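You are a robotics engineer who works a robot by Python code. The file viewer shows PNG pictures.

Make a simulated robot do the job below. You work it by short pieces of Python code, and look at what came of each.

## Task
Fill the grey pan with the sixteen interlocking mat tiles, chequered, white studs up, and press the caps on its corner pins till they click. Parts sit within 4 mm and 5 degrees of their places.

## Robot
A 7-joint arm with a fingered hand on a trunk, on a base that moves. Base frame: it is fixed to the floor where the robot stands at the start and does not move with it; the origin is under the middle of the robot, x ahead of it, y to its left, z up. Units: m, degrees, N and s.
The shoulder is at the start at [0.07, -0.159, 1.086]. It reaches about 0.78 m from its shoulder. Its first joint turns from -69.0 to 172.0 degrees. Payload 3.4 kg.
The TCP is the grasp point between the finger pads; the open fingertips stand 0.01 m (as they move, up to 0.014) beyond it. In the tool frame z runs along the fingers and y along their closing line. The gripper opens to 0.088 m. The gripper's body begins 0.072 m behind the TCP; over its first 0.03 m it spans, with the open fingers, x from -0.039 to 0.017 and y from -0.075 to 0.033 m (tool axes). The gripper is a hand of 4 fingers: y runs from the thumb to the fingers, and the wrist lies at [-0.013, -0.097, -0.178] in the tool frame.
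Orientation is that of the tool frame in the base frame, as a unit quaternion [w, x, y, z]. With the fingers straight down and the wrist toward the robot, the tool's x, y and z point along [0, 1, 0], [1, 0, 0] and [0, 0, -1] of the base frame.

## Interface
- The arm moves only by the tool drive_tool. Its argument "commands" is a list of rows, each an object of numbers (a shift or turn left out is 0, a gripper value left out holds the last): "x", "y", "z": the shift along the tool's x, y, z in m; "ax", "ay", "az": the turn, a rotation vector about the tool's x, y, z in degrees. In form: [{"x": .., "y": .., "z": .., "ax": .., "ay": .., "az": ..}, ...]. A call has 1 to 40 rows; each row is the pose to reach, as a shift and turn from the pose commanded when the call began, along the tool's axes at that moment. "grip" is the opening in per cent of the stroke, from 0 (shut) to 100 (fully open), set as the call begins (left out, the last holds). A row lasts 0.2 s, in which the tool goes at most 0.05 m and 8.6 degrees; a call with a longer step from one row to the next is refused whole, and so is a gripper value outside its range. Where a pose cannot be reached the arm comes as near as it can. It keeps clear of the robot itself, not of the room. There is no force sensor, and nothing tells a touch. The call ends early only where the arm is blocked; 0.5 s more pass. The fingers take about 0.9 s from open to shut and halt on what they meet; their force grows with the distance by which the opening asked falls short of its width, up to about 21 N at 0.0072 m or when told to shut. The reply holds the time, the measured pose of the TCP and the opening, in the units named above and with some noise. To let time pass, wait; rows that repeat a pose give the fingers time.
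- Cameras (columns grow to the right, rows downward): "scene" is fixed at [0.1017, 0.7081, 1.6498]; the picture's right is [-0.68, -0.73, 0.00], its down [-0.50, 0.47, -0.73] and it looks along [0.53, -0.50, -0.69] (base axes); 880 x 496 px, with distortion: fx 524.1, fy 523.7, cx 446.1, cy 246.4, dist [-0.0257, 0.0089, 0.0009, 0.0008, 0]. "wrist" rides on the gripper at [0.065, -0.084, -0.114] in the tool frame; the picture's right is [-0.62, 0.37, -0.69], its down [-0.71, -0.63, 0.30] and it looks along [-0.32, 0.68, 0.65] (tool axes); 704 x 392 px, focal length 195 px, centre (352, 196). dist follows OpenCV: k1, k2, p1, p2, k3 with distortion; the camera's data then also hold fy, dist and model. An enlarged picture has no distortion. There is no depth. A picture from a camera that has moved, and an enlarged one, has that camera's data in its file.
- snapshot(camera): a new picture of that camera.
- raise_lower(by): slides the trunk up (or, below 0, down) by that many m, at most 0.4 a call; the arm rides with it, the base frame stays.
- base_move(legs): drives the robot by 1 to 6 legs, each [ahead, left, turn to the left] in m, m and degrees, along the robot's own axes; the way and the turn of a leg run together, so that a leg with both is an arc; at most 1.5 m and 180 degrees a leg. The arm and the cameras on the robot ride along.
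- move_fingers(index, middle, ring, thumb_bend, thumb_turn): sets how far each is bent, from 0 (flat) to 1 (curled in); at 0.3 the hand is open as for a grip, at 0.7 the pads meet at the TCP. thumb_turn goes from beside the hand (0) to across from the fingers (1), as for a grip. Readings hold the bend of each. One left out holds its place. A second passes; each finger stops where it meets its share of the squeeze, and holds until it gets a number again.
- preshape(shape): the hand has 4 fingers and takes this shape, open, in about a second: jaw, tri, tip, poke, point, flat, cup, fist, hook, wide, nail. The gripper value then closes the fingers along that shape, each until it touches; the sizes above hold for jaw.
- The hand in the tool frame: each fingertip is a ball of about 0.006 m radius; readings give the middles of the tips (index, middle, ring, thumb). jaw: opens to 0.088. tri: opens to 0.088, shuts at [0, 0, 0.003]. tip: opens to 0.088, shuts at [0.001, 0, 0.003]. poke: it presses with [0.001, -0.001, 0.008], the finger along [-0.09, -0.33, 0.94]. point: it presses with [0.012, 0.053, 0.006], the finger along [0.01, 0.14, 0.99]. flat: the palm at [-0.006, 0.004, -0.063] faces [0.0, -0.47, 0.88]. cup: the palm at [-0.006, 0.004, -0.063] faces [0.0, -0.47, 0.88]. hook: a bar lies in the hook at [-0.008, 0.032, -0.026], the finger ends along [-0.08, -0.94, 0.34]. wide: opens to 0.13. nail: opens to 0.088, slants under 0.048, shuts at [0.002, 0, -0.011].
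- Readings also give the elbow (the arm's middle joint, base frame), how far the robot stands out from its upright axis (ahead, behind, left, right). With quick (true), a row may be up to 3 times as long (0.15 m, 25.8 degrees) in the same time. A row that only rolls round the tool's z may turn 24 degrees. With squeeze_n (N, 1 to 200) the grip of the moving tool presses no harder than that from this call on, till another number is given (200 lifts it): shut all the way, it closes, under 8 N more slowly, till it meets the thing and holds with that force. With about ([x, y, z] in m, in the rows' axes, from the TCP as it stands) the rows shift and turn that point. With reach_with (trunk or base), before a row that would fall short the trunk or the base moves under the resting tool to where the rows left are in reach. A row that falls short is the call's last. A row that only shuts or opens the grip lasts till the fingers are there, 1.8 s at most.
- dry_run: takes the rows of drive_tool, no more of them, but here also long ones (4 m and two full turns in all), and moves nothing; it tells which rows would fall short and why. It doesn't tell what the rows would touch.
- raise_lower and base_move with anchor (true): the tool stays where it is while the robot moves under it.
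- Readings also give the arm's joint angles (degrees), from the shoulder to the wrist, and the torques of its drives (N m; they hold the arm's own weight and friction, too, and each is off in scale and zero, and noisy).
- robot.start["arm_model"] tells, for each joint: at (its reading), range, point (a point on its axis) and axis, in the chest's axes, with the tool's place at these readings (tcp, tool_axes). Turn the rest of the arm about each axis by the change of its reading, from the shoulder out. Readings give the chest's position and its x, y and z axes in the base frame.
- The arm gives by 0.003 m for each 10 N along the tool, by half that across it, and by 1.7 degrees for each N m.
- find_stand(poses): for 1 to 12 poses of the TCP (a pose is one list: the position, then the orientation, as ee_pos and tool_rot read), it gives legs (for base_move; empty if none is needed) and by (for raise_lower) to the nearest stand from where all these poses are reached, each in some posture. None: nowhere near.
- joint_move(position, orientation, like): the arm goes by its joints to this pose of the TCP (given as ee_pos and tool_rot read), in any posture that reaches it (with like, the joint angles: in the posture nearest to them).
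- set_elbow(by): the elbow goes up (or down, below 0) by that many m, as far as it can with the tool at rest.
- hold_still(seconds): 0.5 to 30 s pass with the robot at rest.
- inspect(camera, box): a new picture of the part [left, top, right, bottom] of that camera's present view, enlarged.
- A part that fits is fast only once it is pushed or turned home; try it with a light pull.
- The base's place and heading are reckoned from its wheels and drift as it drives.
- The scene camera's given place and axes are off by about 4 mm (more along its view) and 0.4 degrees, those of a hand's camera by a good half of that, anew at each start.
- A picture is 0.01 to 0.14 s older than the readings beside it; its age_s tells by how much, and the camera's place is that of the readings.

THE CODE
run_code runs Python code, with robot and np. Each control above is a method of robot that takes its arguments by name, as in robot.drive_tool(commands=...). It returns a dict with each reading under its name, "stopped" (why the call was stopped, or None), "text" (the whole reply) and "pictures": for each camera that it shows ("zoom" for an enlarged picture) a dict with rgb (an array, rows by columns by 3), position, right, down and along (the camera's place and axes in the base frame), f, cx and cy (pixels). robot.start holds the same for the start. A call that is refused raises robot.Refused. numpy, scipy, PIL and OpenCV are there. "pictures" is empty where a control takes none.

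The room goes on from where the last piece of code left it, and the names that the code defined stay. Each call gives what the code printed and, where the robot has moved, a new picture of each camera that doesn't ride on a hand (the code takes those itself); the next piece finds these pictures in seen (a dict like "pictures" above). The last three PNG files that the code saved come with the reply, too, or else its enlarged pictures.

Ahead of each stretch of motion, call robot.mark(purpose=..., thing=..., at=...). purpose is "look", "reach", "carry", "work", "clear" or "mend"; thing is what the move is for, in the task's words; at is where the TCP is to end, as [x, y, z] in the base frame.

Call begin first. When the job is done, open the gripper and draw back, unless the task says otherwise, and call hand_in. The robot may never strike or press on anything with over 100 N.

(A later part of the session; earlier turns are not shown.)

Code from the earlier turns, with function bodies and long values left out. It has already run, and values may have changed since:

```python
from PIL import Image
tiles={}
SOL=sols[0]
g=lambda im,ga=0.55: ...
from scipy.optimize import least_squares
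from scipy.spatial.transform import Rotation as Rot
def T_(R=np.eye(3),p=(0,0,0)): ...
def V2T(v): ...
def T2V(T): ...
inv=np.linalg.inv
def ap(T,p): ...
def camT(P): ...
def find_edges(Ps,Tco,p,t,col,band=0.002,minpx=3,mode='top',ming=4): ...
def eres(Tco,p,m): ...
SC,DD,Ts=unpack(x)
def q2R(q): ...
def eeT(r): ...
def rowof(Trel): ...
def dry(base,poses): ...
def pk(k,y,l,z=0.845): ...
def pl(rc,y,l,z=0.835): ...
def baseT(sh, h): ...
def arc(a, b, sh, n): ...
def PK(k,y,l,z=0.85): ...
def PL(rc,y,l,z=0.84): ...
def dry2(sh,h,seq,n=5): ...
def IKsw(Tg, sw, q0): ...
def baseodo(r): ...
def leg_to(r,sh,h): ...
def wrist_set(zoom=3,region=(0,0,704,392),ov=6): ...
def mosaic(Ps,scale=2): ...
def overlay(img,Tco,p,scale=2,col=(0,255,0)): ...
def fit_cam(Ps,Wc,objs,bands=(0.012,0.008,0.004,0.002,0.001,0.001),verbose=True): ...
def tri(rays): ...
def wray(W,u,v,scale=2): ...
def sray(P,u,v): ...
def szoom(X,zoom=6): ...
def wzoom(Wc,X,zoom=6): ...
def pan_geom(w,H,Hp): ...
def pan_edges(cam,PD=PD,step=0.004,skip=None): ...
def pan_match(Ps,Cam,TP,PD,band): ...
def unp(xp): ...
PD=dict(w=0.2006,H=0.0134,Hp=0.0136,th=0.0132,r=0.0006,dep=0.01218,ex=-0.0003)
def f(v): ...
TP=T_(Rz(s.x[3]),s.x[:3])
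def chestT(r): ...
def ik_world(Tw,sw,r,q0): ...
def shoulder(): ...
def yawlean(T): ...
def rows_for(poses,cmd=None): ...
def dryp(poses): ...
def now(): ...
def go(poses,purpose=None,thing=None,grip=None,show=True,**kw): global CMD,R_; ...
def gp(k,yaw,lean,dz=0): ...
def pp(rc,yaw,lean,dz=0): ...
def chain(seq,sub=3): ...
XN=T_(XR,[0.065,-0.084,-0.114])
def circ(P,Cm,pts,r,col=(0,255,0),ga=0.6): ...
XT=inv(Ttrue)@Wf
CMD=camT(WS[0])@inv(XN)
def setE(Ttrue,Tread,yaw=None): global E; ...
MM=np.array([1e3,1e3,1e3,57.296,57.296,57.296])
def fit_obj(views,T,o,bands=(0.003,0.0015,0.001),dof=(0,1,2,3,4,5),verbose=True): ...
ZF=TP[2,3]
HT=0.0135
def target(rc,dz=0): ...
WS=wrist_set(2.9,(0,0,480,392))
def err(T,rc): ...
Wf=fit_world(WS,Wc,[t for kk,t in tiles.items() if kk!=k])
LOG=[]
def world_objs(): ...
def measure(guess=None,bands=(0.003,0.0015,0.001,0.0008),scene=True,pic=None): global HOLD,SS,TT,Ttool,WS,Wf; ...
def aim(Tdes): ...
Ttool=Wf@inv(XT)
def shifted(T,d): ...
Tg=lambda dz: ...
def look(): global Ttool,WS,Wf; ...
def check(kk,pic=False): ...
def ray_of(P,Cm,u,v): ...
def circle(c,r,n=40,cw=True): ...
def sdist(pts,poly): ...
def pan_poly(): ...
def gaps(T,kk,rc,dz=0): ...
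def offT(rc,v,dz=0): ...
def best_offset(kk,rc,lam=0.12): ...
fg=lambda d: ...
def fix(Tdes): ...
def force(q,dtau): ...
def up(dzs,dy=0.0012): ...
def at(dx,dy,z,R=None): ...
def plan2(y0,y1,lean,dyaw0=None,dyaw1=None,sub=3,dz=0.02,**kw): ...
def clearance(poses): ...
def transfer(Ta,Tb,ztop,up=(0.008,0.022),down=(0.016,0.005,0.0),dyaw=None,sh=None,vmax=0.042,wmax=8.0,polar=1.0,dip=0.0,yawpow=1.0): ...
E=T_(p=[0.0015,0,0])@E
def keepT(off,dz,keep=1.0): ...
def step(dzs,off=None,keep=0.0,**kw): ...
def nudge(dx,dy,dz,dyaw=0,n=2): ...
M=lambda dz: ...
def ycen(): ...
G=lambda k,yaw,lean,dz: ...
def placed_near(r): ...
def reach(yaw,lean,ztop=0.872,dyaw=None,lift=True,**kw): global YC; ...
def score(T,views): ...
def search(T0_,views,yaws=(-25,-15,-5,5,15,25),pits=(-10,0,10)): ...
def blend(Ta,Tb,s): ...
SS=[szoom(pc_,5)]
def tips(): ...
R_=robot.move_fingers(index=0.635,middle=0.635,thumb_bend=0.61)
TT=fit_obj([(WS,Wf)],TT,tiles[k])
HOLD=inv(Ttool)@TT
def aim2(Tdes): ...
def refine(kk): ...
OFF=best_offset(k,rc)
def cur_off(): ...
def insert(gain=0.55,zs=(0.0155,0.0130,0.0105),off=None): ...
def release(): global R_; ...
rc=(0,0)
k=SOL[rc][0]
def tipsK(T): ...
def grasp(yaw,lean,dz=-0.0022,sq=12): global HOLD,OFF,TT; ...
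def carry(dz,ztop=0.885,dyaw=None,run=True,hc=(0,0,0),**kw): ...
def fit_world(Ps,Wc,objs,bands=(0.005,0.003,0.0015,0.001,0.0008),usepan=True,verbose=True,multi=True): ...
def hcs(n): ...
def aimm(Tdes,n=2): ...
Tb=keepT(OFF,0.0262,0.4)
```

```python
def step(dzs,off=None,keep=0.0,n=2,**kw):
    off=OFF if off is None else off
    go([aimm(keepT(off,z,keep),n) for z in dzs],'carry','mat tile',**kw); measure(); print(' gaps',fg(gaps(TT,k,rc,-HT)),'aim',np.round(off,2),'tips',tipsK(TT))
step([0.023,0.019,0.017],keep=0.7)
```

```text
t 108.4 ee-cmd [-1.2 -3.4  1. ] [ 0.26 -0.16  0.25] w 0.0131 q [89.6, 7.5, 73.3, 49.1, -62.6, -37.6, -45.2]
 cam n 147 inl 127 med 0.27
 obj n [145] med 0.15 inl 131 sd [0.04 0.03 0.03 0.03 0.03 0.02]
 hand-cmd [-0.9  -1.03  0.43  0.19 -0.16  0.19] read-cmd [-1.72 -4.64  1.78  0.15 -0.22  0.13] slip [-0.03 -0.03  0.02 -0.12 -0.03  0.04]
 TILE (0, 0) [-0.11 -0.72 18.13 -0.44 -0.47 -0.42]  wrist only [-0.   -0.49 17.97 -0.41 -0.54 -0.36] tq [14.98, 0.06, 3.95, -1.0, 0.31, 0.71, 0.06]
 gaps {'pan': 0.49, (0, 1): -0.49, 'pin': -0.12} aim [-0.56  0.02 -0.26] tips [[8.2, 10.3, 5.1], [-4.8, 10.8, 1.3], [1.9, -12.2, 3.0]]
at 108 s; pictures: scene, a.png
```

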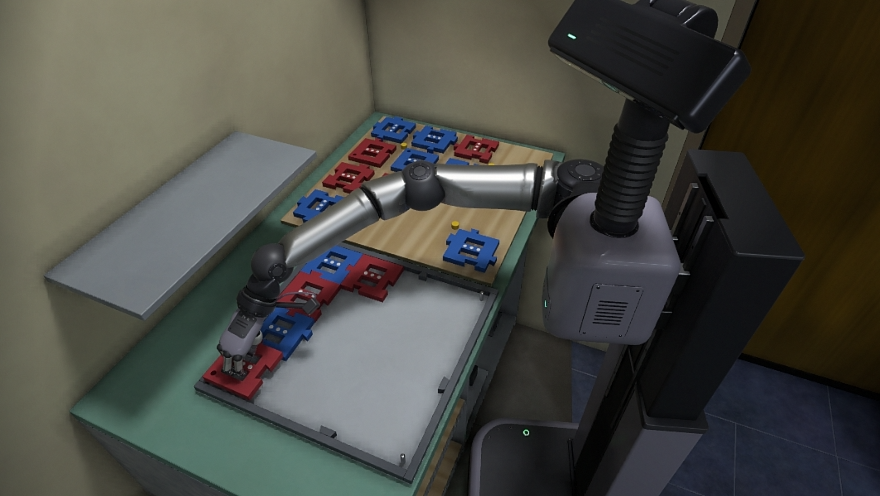

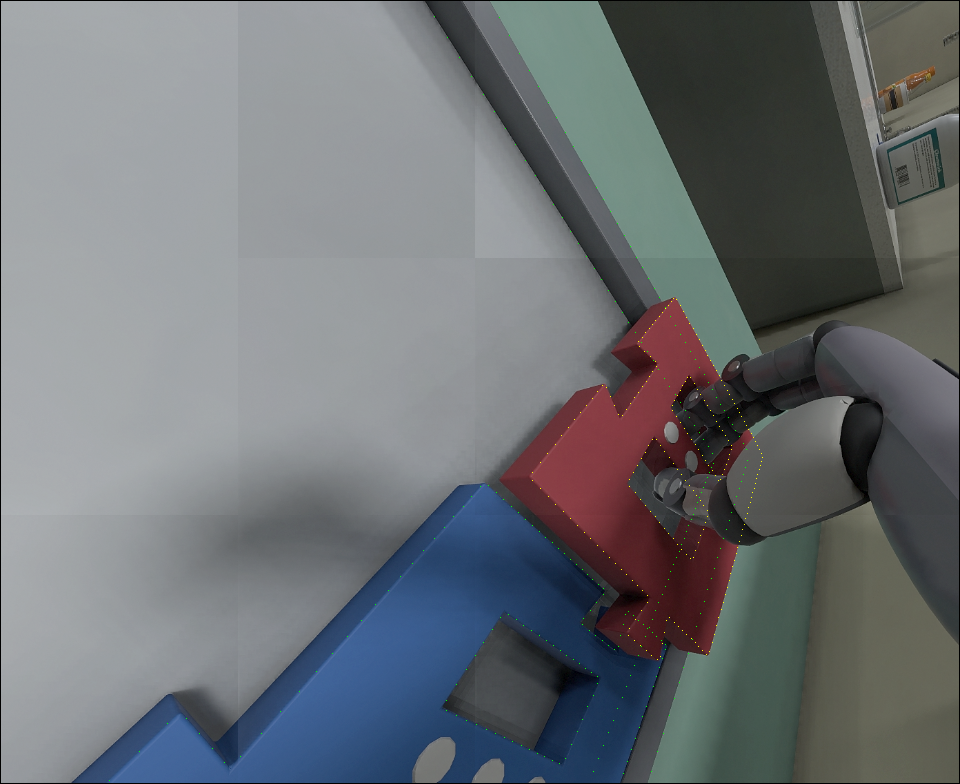

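```python
step([0.0172,0.0163],keep=1.0,n=1,off=OFF+[0.05,-0.05,0])
```

```text
t 109.5 ee-cmd [-1.1 -3.5  1.3] [ 0.29 -0.16  0.3 ] w 0.0131 q [90.0, 7.7, 74.0, 49.7, -63.6, -38.1, -44.2]
 cam n 141 inl 120 med 0.28
 obj n [144] med 0.14 inl 129 sd [0.04 0.03 0.03 0.03 0.03 0.02]
 hand-cmd [-0.14 -0.99  0.35  0.29 -0.15  0.26] read-cmd [-2.62 -5.44  1.37  0.33 -0.13  0.22] slip [ 0.    0.04 -0.    0.1   0.12 -0.01]
 TILE (0, 0) [-1.41  0.11 16.2  -0.63 -0.35 -0.37]  wrist only [-1.25  0.31 16.05 -0.56 -0.49 -0.32] tq [14.97, 0.09, 3.99, -0.97, 0.28, 0.69, 0.05]
 gaps {'pan': 0.58, (0, 1): -0.21, 'pin': -0.13} aim [-0.51 -0.03 -0.26] tips [[8.1, 10.2, 5.1], [-4.8, 10.8, 1.3], [1.9, -12.2, 3.0]]
at 110 s; pictures: scene, a.png
```

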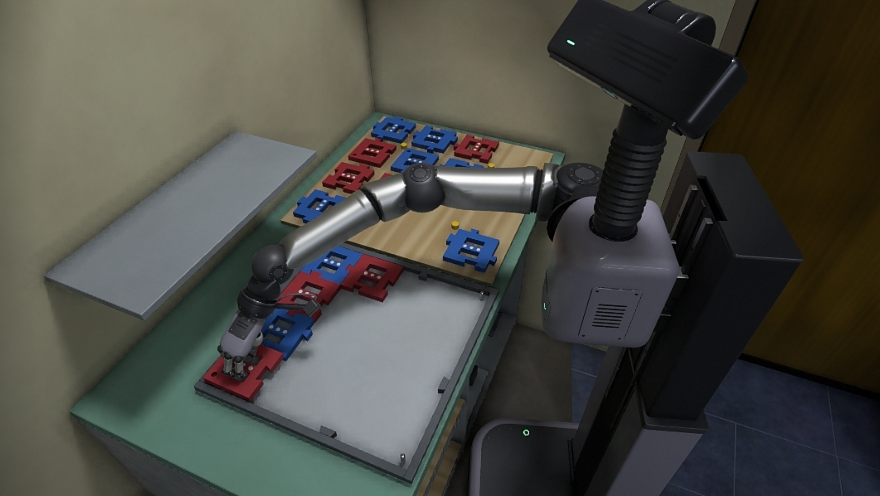

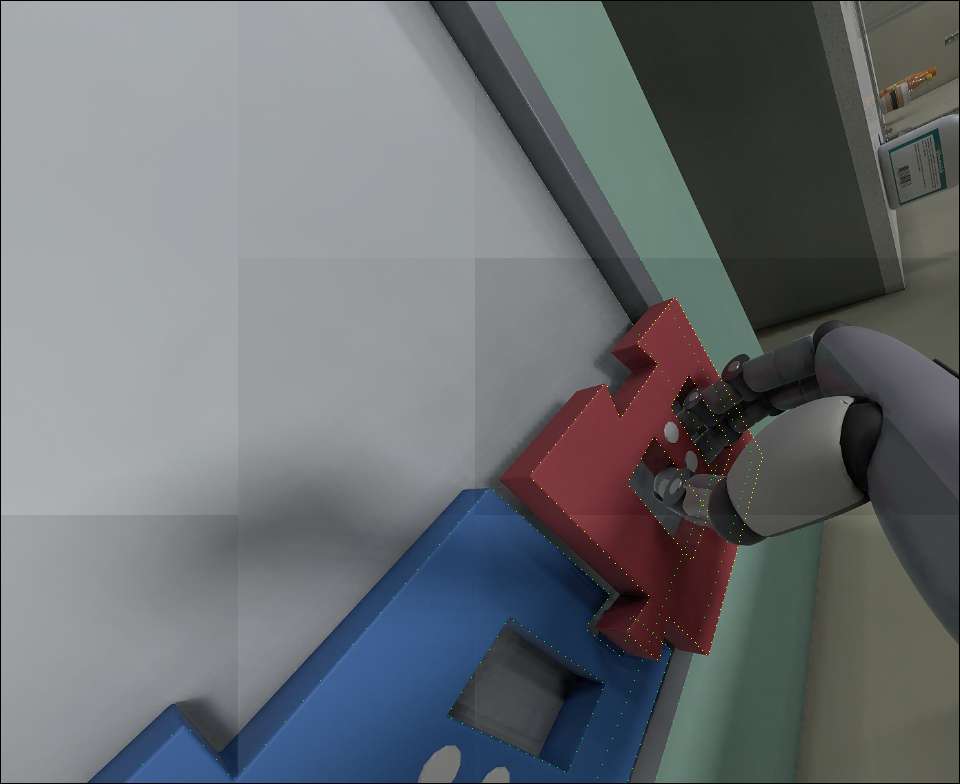

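```python
step([0.0160,0.0145,0.012,0.010],keep=1.0,n=2,off=OFF+[0.1,0,0]); print(R_['chest position'])
```

```text
t 110.6 ee-cmd [-1.  -4.3 -0.6] [ 0.28 -0.18  0.47] w 0.0131 q [89.3, 7.6, 73.8, 49.5, -63.5, -37.6, -44.7]
 cam n 143 inl 121 med 0.27
 obj n [149] med 0.15 inl 134 sd [0.04 0.03 0.03 0.03 0.03 0.02]
 hand-cmd [ 0.22 -1.6  -0.41  0.1  -0.14  0.26] read-cmd [-2.16 -4.42  1.03  0.21 -0.19  0.33] slip [ 0.26 -0.16 -0.18 -0.44  0.04  0.24]
 TILE (0, 0) [-1.27 -0.23 10.39 -0.52 -0.76 -0.02]  wrist only [-1.33 -0.3  10.46 -0.56 -0.76 -0.03] tq [15.02, 0.25, 3.88, -0.98, 0.29, 0.7, 0.06]
 gaps {'pan': 1.19, (0, 1): 0.32, 'pin': -0.14} aim [-0.46  0.02 -0.26] tips [[8.3, 10.0, 4.9], [-4.7, 10.6, 1.1], [2.0, -12.5, 2.8]]
[0.3135, 0.1085, 1.0833]
at 111 s; pictures: scene, a.png
```

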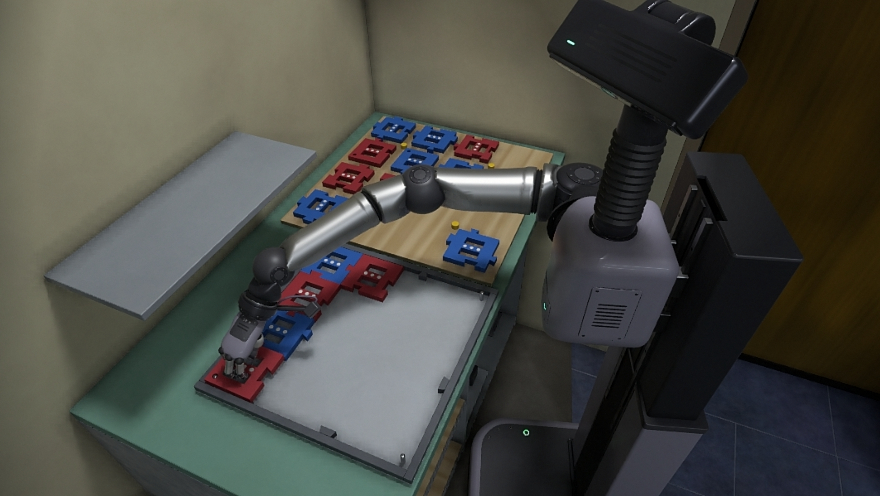

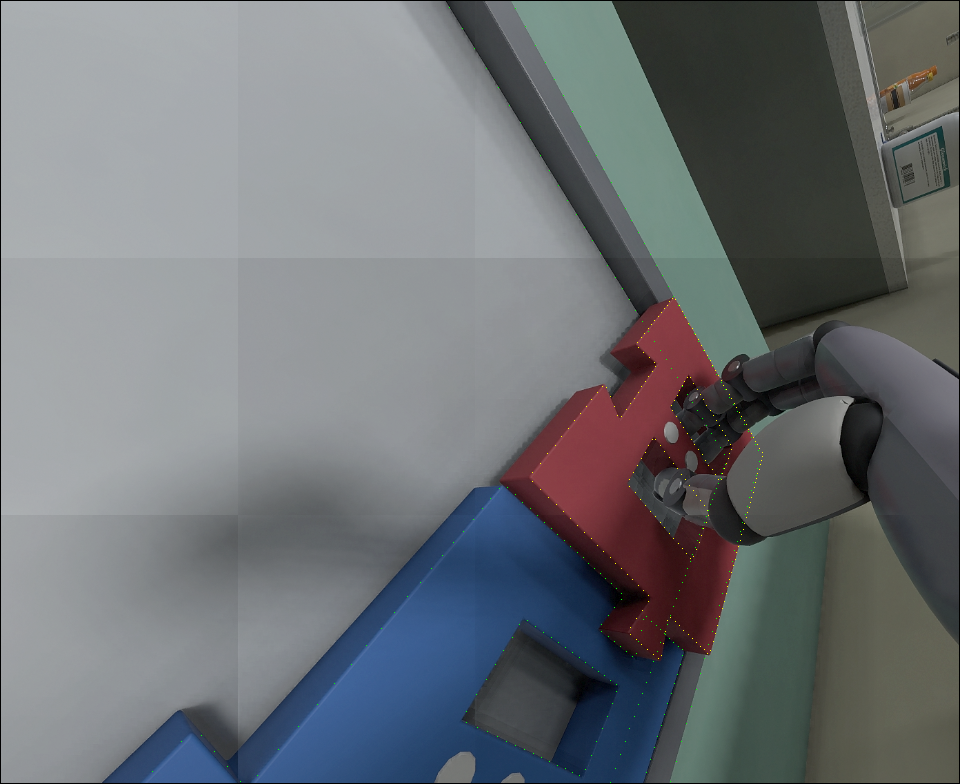

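```python
def seat(off=(0,0,0),over=0.0028,n=1,comp=0.25):
    off=np.array(off,float); z0=err(TT,rc)[2]*1e-3; sh=shoulder(); d=TT[:2,3]-sh; d/=np.linalg.norm(d)
    zs=[z for z in (0.0075,0.0045) if z<z0-0.0015]+[0.0015]
    P=[aimm(keepT(off,z,0.0),n) for z in zs]+[shifted(aimm(keepT(off,-over,0.0),n),np.r_[d*over*comp,0])]
    go(P[:-1]+P[-1:],'carry','mat tile'); measure(); print(' tips',tipsK(TT))
seat((-0.1,0.0,0.0)); check((2,0))
```

```text
t 111.7 ee-cmd [-1.7 -5.2 -1.2] [ 0.21 -0.36  0.44] w 0.0132 q [87.3, 6.6, 74.8, 46.6, -62.3, -37.7, -47.5]
 cam n 172 inl 139 med 0.23
 obj n [164] med 0.21 inl 150 sd [0.03 0.03 0.03 0.03 0.03 0.02]
 hand-cmd [-0.23 -1.6  -2.55  0.2  -0.42  0.36] read-cmd [-2.07 -4.56 -0.31  0.29 -0.43  0.39] slip [-0.4   0.2   0.69  0.14 -0.22 -0.24]
 TILE (0, 0) [ 0.19 -0.11  0.08  0.14 -0.14 -0.37]  wrist only [ 0.34  0.16 -0.12  0.21 -0.22 -0.28] tq [13.1, -0.65, 3.18, -1.38, 0.26, 0.48, -0.05]
 tips [[8.2, 10.4, 5.5], [-4.9, 11.0, 1.7], [1.9, -12.0, 3.6]]
placed (0, 1) [-0.49 -0.14  0.39] n 145 med 0.17
at 112 s; pictures: scene, a.png
```

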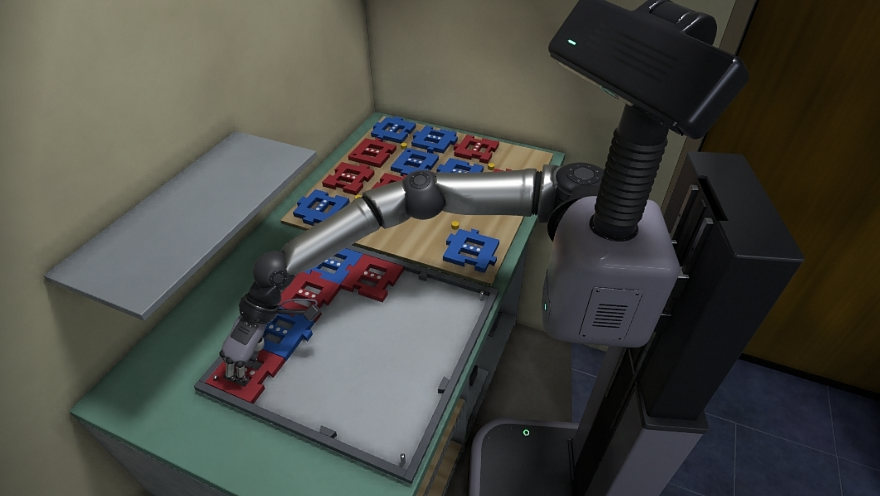

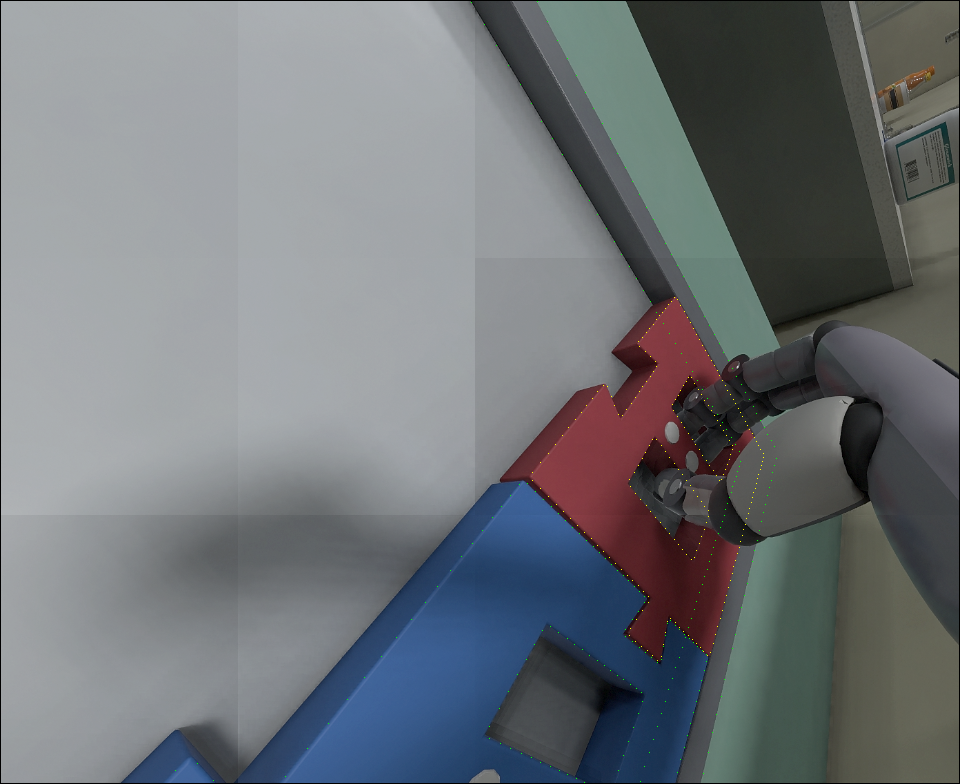

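```python
release(); prev=k; prc=rc; rc=(1,1); k=SOL[rc][0]; lean=9
YC=ycen(); plan2(90,90,lean,polar=0.0)
def grasp(yaw,lean,dz=-0.0022,opening=11):
    global HOLD,OFF,TT
    h=(inv(tiles[k]['T'])@Ttool)[2,3]; tq0=np.array(R_['joint torques'])
    go([fix(G(k,yaw,lean,z)) for z in (h*0.6,h*0.2,dz)],'reach','mat tile',show=False); F=force(R_['joint angles'],np.array(R_['joint torques'])-tq0)[0]
    look(); T=fit_obj([(WS,Wf)],tiles[k]['T'],tiles[k],dof=(0,1,5),verbose=False); tiles[k]['T']=T
    h=(inv(T)@Ttool)[2,3]; print('touch',F,'h',round(h*1e3,1),'tips',tipsK(T))
    assert h<0.0035,'too high'
    go([shifted(now(),[0,0,-np.clip(h+0.0016,0,0.002)])],grip=opening,squeeze_n=200)
    tiles[k]['held']=True; look(); TT=fit_obj([(WS,Wf)],T,tiles[k],verbose=False); HOLD=inv(Ttool)@TT
    print('held',(HOLD[:3,3]*1e3).round(1),'tips',tipsK(TT),'moved',(T2V(inv(T)@TT)*MM).round(1),R_['bend'])
    OFF=best_offset(k,rc); print('aim',OFF.round(2),fg(gaps(offT(rc,OFF),k,rc)))
    Image.fromarray(g(wzoom(Wf,TT[:3,3],4)['rgb'],0.5)).save('a.png')
    assert 0.003<R_['grip_width']<0.017
reach(90,lean,polar=0.0); print(R_['elbow']); placed_near(prc); look(); grasp(90,lean)
```

```text
released [0.63, 0.64, 1.0, 0.6, 1.0] [[0.0064, 0.0138], [-0.0081, 0.0131], [-0.0032, -0.0151]]
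(90, 90, 9) 21 18 clear -0.027 0.076 every row is in reach
21 every row is in reach 0.036 yc 0.0005249999999999994
t 118.5 ee-cmd [ 3.1 -4.  -1.7] [ 0.14 -0.36  0.3 ] w 0.0201 q [97.9, 77.5, 70.9, 58.8, -45.0, -76.8, -102.2]
[0.7132, -0.0913, 1.0779]
placed (0, 1) [-0.57 -0.25  0.37] n 253 med 0.21
placed (0, 0) [ 0.18 -0.13 -0.43] n 235 med 0.28
 cam n 1125 inl 1041 med 0.14
 hand-cmd [ 2.26 -0.33 -2.1   0.18 -0.29  0.31] table [-2.56 -0.33  1.72] read-cmd [ 3.01 -1.97 -1.09  0.26 -0.34  0.29]
 cam n 1074 inl 1007 med 0.15
 hand-cmd [ 2.54 -0.11 -3.78 -0.26 -0.15  0.08] table [-3.08 -0.13  3.36] read-cmd [ 2.27 -4.57 -2.5  -0.15 -0.02  0.11]
touch [-0.3  0.2 -7.1] h -0.6 tips [[6.1, 13.9, 4.7], [-8.6, 13.1, 2.8], [-3.1, -18.1, 2.3]]
t 121.1 ee-cmd [ 0.9 -0.9 -3.4] [-0.28 -0.18  0.31] w 0.0142 q [94.5, 75.0, 69.7, 54.8, -41.1, -75.9, -106.0]
 cam n 918 inl 880 med 0.15
 hand-cmd [ 1.28  0.21 -3.58 -0.25 -0.17  0.19] table [-1.81  0.19  3.35] read-cmd [ 1.31 -3.31 -1.7  -0.18 -0.14  0.21]
held [ 0.3 -0.1 -1.7] tips [[6.6, 11.1, 5.4], [-8.5, 10.6, 3.1], [-1.2, -12.9, 3.5]] moved [ 0.  -0.   0.  -0.1  0.   0. ] [0.65, 0.66, 0.96, 0.63, 1.0]
aim [-0.72 -0.61  0.01] {(0, 2): 0.69, (0, 1): 0.55, (0, 0): 1.99}
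at 121 s; pictures: scene, a.png
```

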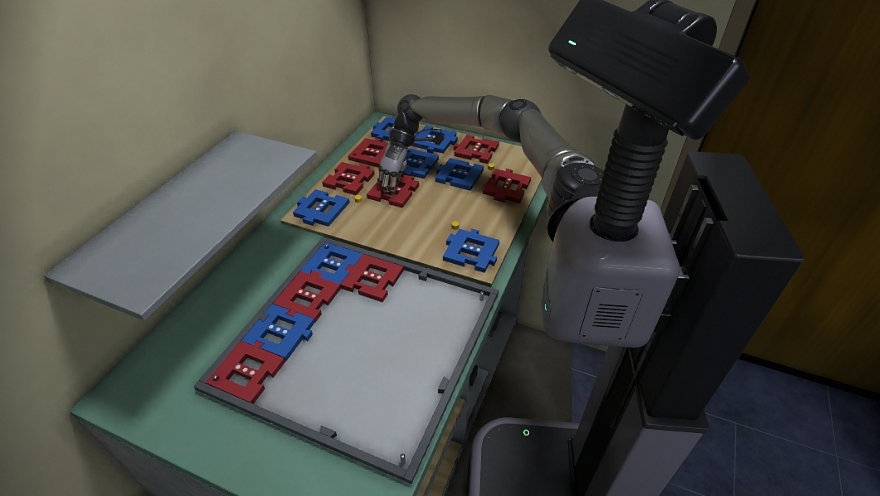

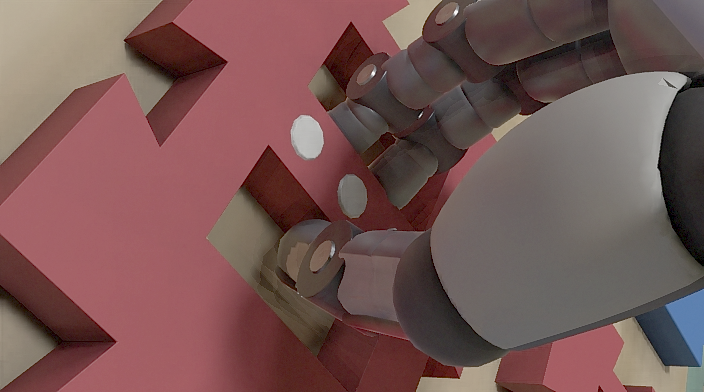

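```python
P=carry(0.0205,0.882,polar=0.0,hc=(-0.5,-0.6,-1.0))
```

```text
18 every row is in reach 0.075
t 126.3 ee-cmd [-0.8 -1.2 -0.5] [0.04 0.02 0.13] w 0.0127 q [98.1, 33.8, 70.3, 95.3, -82.6, -36.8, -17.1]
 cam n 410 inl 385 med 0.2
 obj n [141] med 0.07 inl 135 sd [0.02 0.02 0.02 0.02 0.03 0.01]
 hand-cmd [ 0.06  0.69 -0.64  0.07  0.04 -0.1 ] read-cmd [-2.81 -2.97  1.24  0.09  0.14  0.07] slip [ 0.66 -0.5  -0.77 -0.27 -0.7   0.22]
 TILE (1, 1) [ 0.28  0.16 21.36 -0.36 -0.66  0.33]  wrist only [-0.05 -0.19 21.72 -0.61 -0.37  0.28] tq [12.79, -0.72, 5.78, -0.96, 0.22, 0.65, 0.03]
tips [[6.6, 10.1, 5.1], [-7.8, 10.4, 3.2], [-1.2, -13.3, 3.0]] hold [-0.2 -0.6 -0.8] {(0, 2): 1.23, (0, 1): -0.33, (0, 0): 0.69} elbow [0.7444, 0.1131, 1.1043]
at 126 s; pictures: scene, a.png
```

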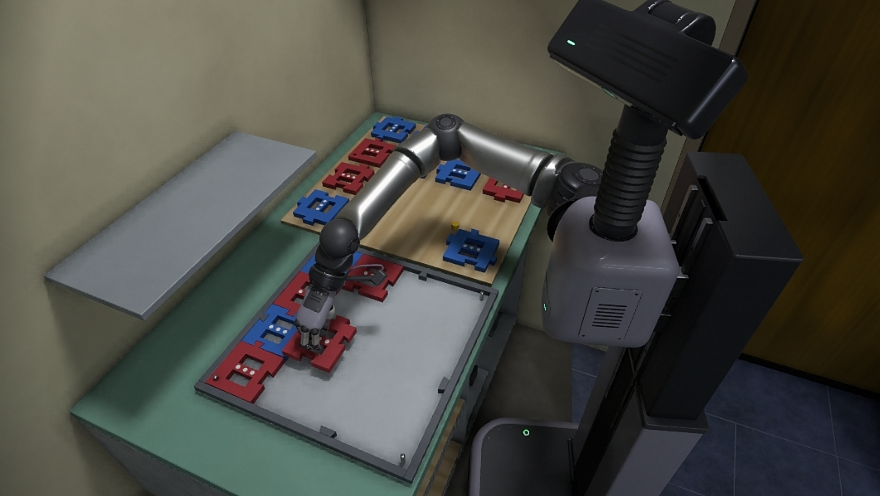

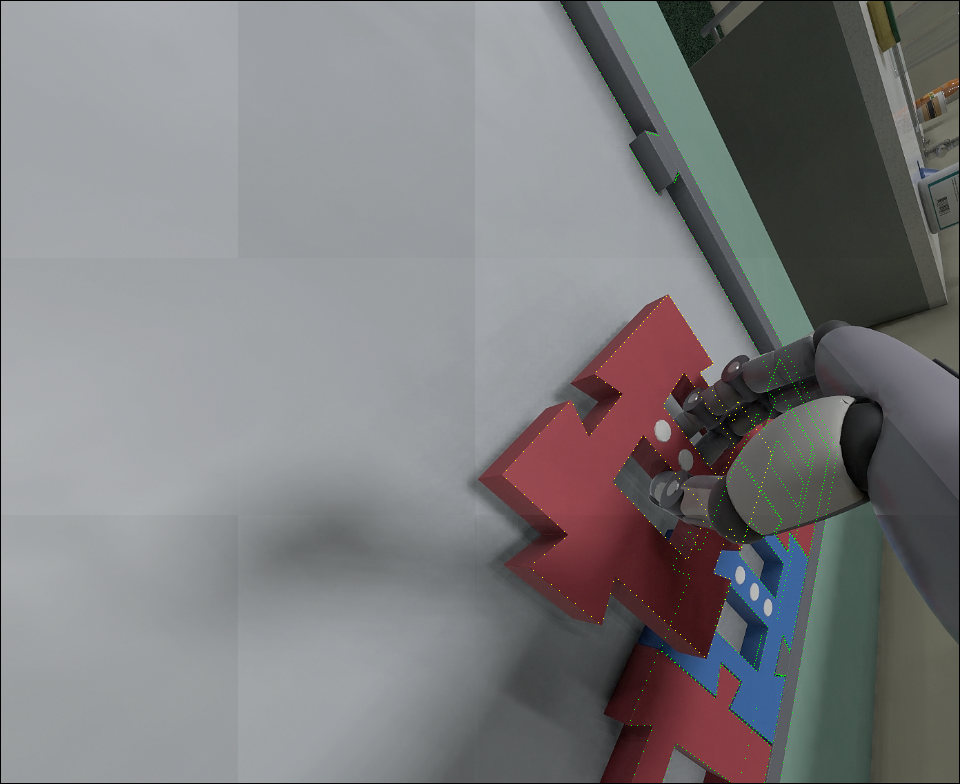

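```python
def joint(T,W,band=0.0008):
    o=tiles[k]; near=[t for t in world_objs() if np.linalg.norm(t['T'][:2,3]-W[:2,3])<0.45]
    for it in range(2):
        Ms=[(t['T'],t['p'],find_edges(WS,inv(W)@t['T'],t['p'],t['t'],t['col'],band)) for t in near]+[(TP,pan_edges(ap(inv(TP),W[:3,3]),PD)[0],pan_match(WS,W,TP,PD,band))]
        Ms=[m for m in Ms if len(m[2][0])]
        m1=find_edges(WS,inv(W)@T,o['p'],o['t'],o['col'],band); m2=find_edges(SS,inv(SC)@T,o['p'],o['t'],o['col'],band)
        def f(v):
            Ci=inv(W@V2T(v[:6])); Tn=T@V2T(v[6:])
            return np.concatenate([eres(Ci@A_,p,m) for A_,p,m in Ms]+[eres(Ci@Tn,o['p'],m1),eres(inv(SC)@Tn,o['p'],m2)])
        s=least_squares(f,np.zeros(12),loss='cauchy',f_scale=0.3,x_scale=[1e-3]*3+[3e-3]*3+[1e-3]*3+[2e-2]*3); W=W@V2T(s.x[:6]); T=T@V2T(s.x[6:])
    return T,W,len(m1[0]),len(m2[0])
def measure(guess=None,bands=(0.003,0.0015,0.001,0.0008),fresh=True):
    global WS,SS,Wf,TT,HOLD,Ttool
    if fresh: WS=wrist_set(2.9,(0,0,480,392))
    Wf=fit_world(WS,E@camT(WS[0])@inv(XN)@XT,world_objs(),bands=(0.005,)+tuple(bands),verbose=False); Ttool=Wf@inv(XT)
    T0_=Ttool@HOLD if guess is None else guess
    T=fit_obj([(WS,Wf)],T0_,tiles[k],bands=(0.005,)+tuple(bands),verbose=False)
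    if score(T,[(WS,Wf)])<95: T=search(T0_,[(WS,Wf)],yaws=(-18,-9,-3,3,9,18),pits=(-5,5))
    e1=err(T,rc); SS=[szoom(T[:3,3],5)]
    T,Wf,n1,n2=joint(T,Wf); Ttool=Wf@inv(XT); TT=T; Hn=inv(Ttool)@T
    print(' hand-cmd',(T2V(inv(now())@Ttool)*MM).round(2),'slip',(T2V(inv(HOLD)@Hn)*MM).round(2),'n',n1,n2); HOLD=Hn
    print(' TILE',rc,err(T,rc),' wrist only',e1[:3],'tq',R_['joint torques'][:4])
    if not fresh: LOG.pop()
    LOG.append(dict(cmd=CMD.copy(),E=E.copy(),C=camT(WS[0]),W=Wf,r={a:b for a,b in R_.items() if a!='pictures'}))
    im=g(mosaic(WS),0.7)
    for t in world_objs(): overlay(im,inv(Wf)@t['T'],t['p'])
    overlay(im,inv(Wf)@T,tiles[k]['p'],col=(255,255,0)); overlay(im,inv(Wf)@TP,pan_edges(ap(inv(TP),Wf[:3,3]),PD)[0])
    Image.fromarray(im[200:,300:960]).save('a.png')
    return T
measure(fresh=False)
step([0.0185,0.0168],keep=0.7,n=1)
```

```text
hand-cmd [-0.56  0.86 -0.15 -0.02  0.02 -0.05] slip [-0.22 -0.25  0.25 -0.15  0.14 -0.08] n 140 167
 TILE (1, 1) [ 0.74  0.09 21.22 -0.41 -0.54  0.21]  wrist only [-0.05 -0.2  21.72] tq [12.79, -0.72, 5.78, -0.96]
t 127.3 ee-cmd [ 0.2 -2.3  0.5] [ 0.19 -0.25  0.39] w 0.0112 q [98.0, 34.0, 69.4, 96.0, -84.0, -35.7, -15.5]
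 hand-cmd [-0.09  0.07  0.9   0.05 -0.18  0.24] slip [-0.07 -0.17 -0.4   0.44 -0.87  0.4 ] n 142 168
 TILE (1, 1) [-1.16 -1.52 15.28  0.12 -1.45  0.12]  wrist only [-1.9  -1.8  15.77] tq [12.84, -0.09, 5.75, -0.78]
 gaps {(0, 2): 0.66, (0, 1): -0.23, (0, 0): 2.75} aim [-0.72 -0.61  0.01] tips [[6.3, 10.6, 4.9], [-8.1, 10.9, 3.0], [-1.6, -13.0, 3.8]]
at 127 s; pictures: scene, a.png
```

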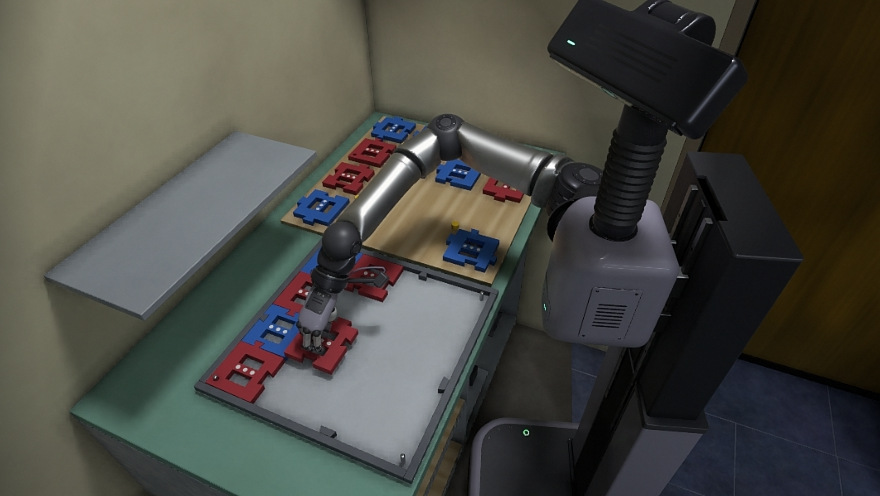

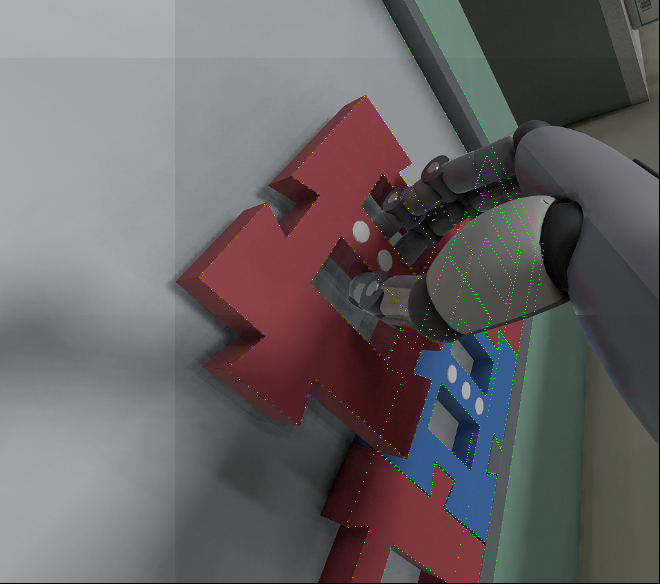

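```python
placedK=[kk for kk,t in tiles.items() if 'rc' in t and not t.get('held')]
SP={kk:[szoom(tiles[kk]['T'][:3,3],6)] for kk in placedK}
for kk in placedK:
    T=fit_obj([(SP[kk],SC)],tiles[kk]['T'],tiles[kk],bands=(0.001,0.0006)); print(tiles[kk]['rc'],err(T,tiles[kk]['rc']))
# residual pattern of the left tile
kk=(3,3); t=tiles[kk]; m=find_edges(SP[kk],inv(SC)@t['T'],t['p'],t['t'],t['col'],0.0006); r=eres(inv(SC)@t['T'],t['p'],m)
seg=np.searchsorted(np.cumsum(t['cs']),m[0],side='right'); pw=ap(t['T'],t['p'])-t['T'][:3,3]
for q in np.unique(seg): 
    o=np.cross([0,0,1],t['T'][:3,:3]@t['t'][m[0][seg==q][0]]); print(int(q),(seg==q).sum(),(pw[m[0][seg==q]].mean(0)[:2]*1e3).round(0),o[:2].round(1),np.median(r[seg==q]).round(2))
Image.fromarray(g(SP[kk][0]['rgb'],0.6)).save('a.png')
```

```text
obj n [116] med 0.07 inl 113 sd [0.41 0.38 0.59 0.06 0.06 0.04]
(0, 2) [-1.34  0.04  0.49  0.01 -0.05 -0.17]
 obj n [200] med 0.16 inl 198 sd [0.19 0.24 0.35 0.04 0.04 0.02]
(0, 1) [ 0.42 -1.06 -1.41  0.11 -0.1   0.39]
 obj n [167] med 0.1 inl 153 sd [0.26 0.17 0.32 0.04 0.03 0.02]
(1, 3) [-0.95  1.07  0.44  0.01  0.1  -0.06]
 obj n [57] med 0.04 inl 57 sd [0.49 0.4  0.61 0.06 0.29 0.2 ]
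(0, 3) [-0.61  0.6   0.47  0.27 -0.05  0.01]
 obj n [235] med 0.19 inl 214 sd [0.11 0.16 0.25 0.03 0.04 0.02]
(0, 0) [ 0.67 -0.5  -0.81  0.22 -0.02 -0.33]
0 33 [ 0. 50.] [0. 1.] 0.48
1 33 [50. -0.] [ 1. -0.] -0.72
2 10 [ 34. -50.] [-0. -1.] 0.59
3 4 [ 21. -56.] [1.  0.3] -0.86
4 6 [ 14. -62.] [-0. -1.] 0.46
5 4 [  6. -56.] [-0.9  0.3] -0.05
6 19 [-21. -49.] [-0. -1.] 0.32
7 12 [-50. -30.] [-1.  0.] 0.03
8 4 [-44. -13.] [0.3 0.9] 0.81
9 10 [-38.   0.] [-1.  0.] 0.08
10 4 [-44.  14.] [ 0.3 -0.9] 0.17
11 12 [-49.  31.] [-1.  0.] -0.07
12 14 [-0. -8.] [-0. -1.] 0.2
13 7 [-22. -18.] [ 1. -0.] 0.33
14 14 [ -0. -29.] [0. 1.] 0.38
15 7 [ 22. -19.] [-1.  0.] -0.05
16 14 [0. 8.] [0. 1.] 0.55
17 7 [22. 18.] [-1.  0.] -0.11
18 14 [ 0. 29.] [-0. -1.] -0.03
19 7 [-22.  19.] [ 1. -0.] 0.27
at 127 s; pictures: a.png
```

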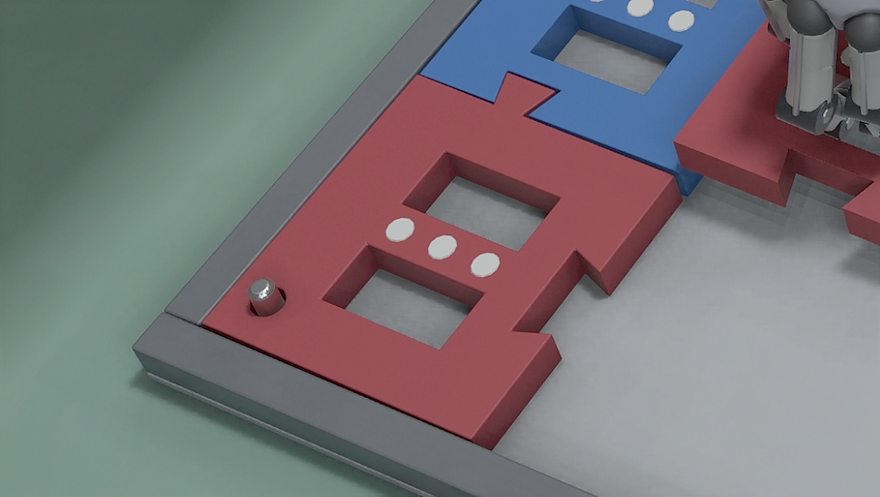

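```python
step([0.0156,0.0145,0.012,0.0095],keep=1.0,n=2)
```

```text
t 128.8 ee-cmd [-1.2 -3.   1.3] [ 0.16 -0.25  0.13] w 0.0126 q [97.5, 33.9, 68.9, 95.8, -84.5, -34.9, -15.4]
 hand-cmd [-0.09 -0.91  0.88 -0.   -0.13 -0.05] slip [-0.6   0.15  0.09 -1.01 -5.37 -1.95] n 151 165
 TILE (1, 1) [-1.75 -1.87  9.02 -0.86 -6.87 -1.82]  wrist only [-2.45 -2.07  9.42] tq [12.34, -0.64, 5.4, -1.03]
 gaps {(0, 2): 1.98, (0, 1): -2.33, (0, 0): 4.58} aim [-0.72 -0.61  0.01] tips [[7.1, 12.4, 4.5], [-8.7, 10.7, 3.1], [-1.7, -13.3, 2.6]]
at 129 s; pictures: scene, a.png
```

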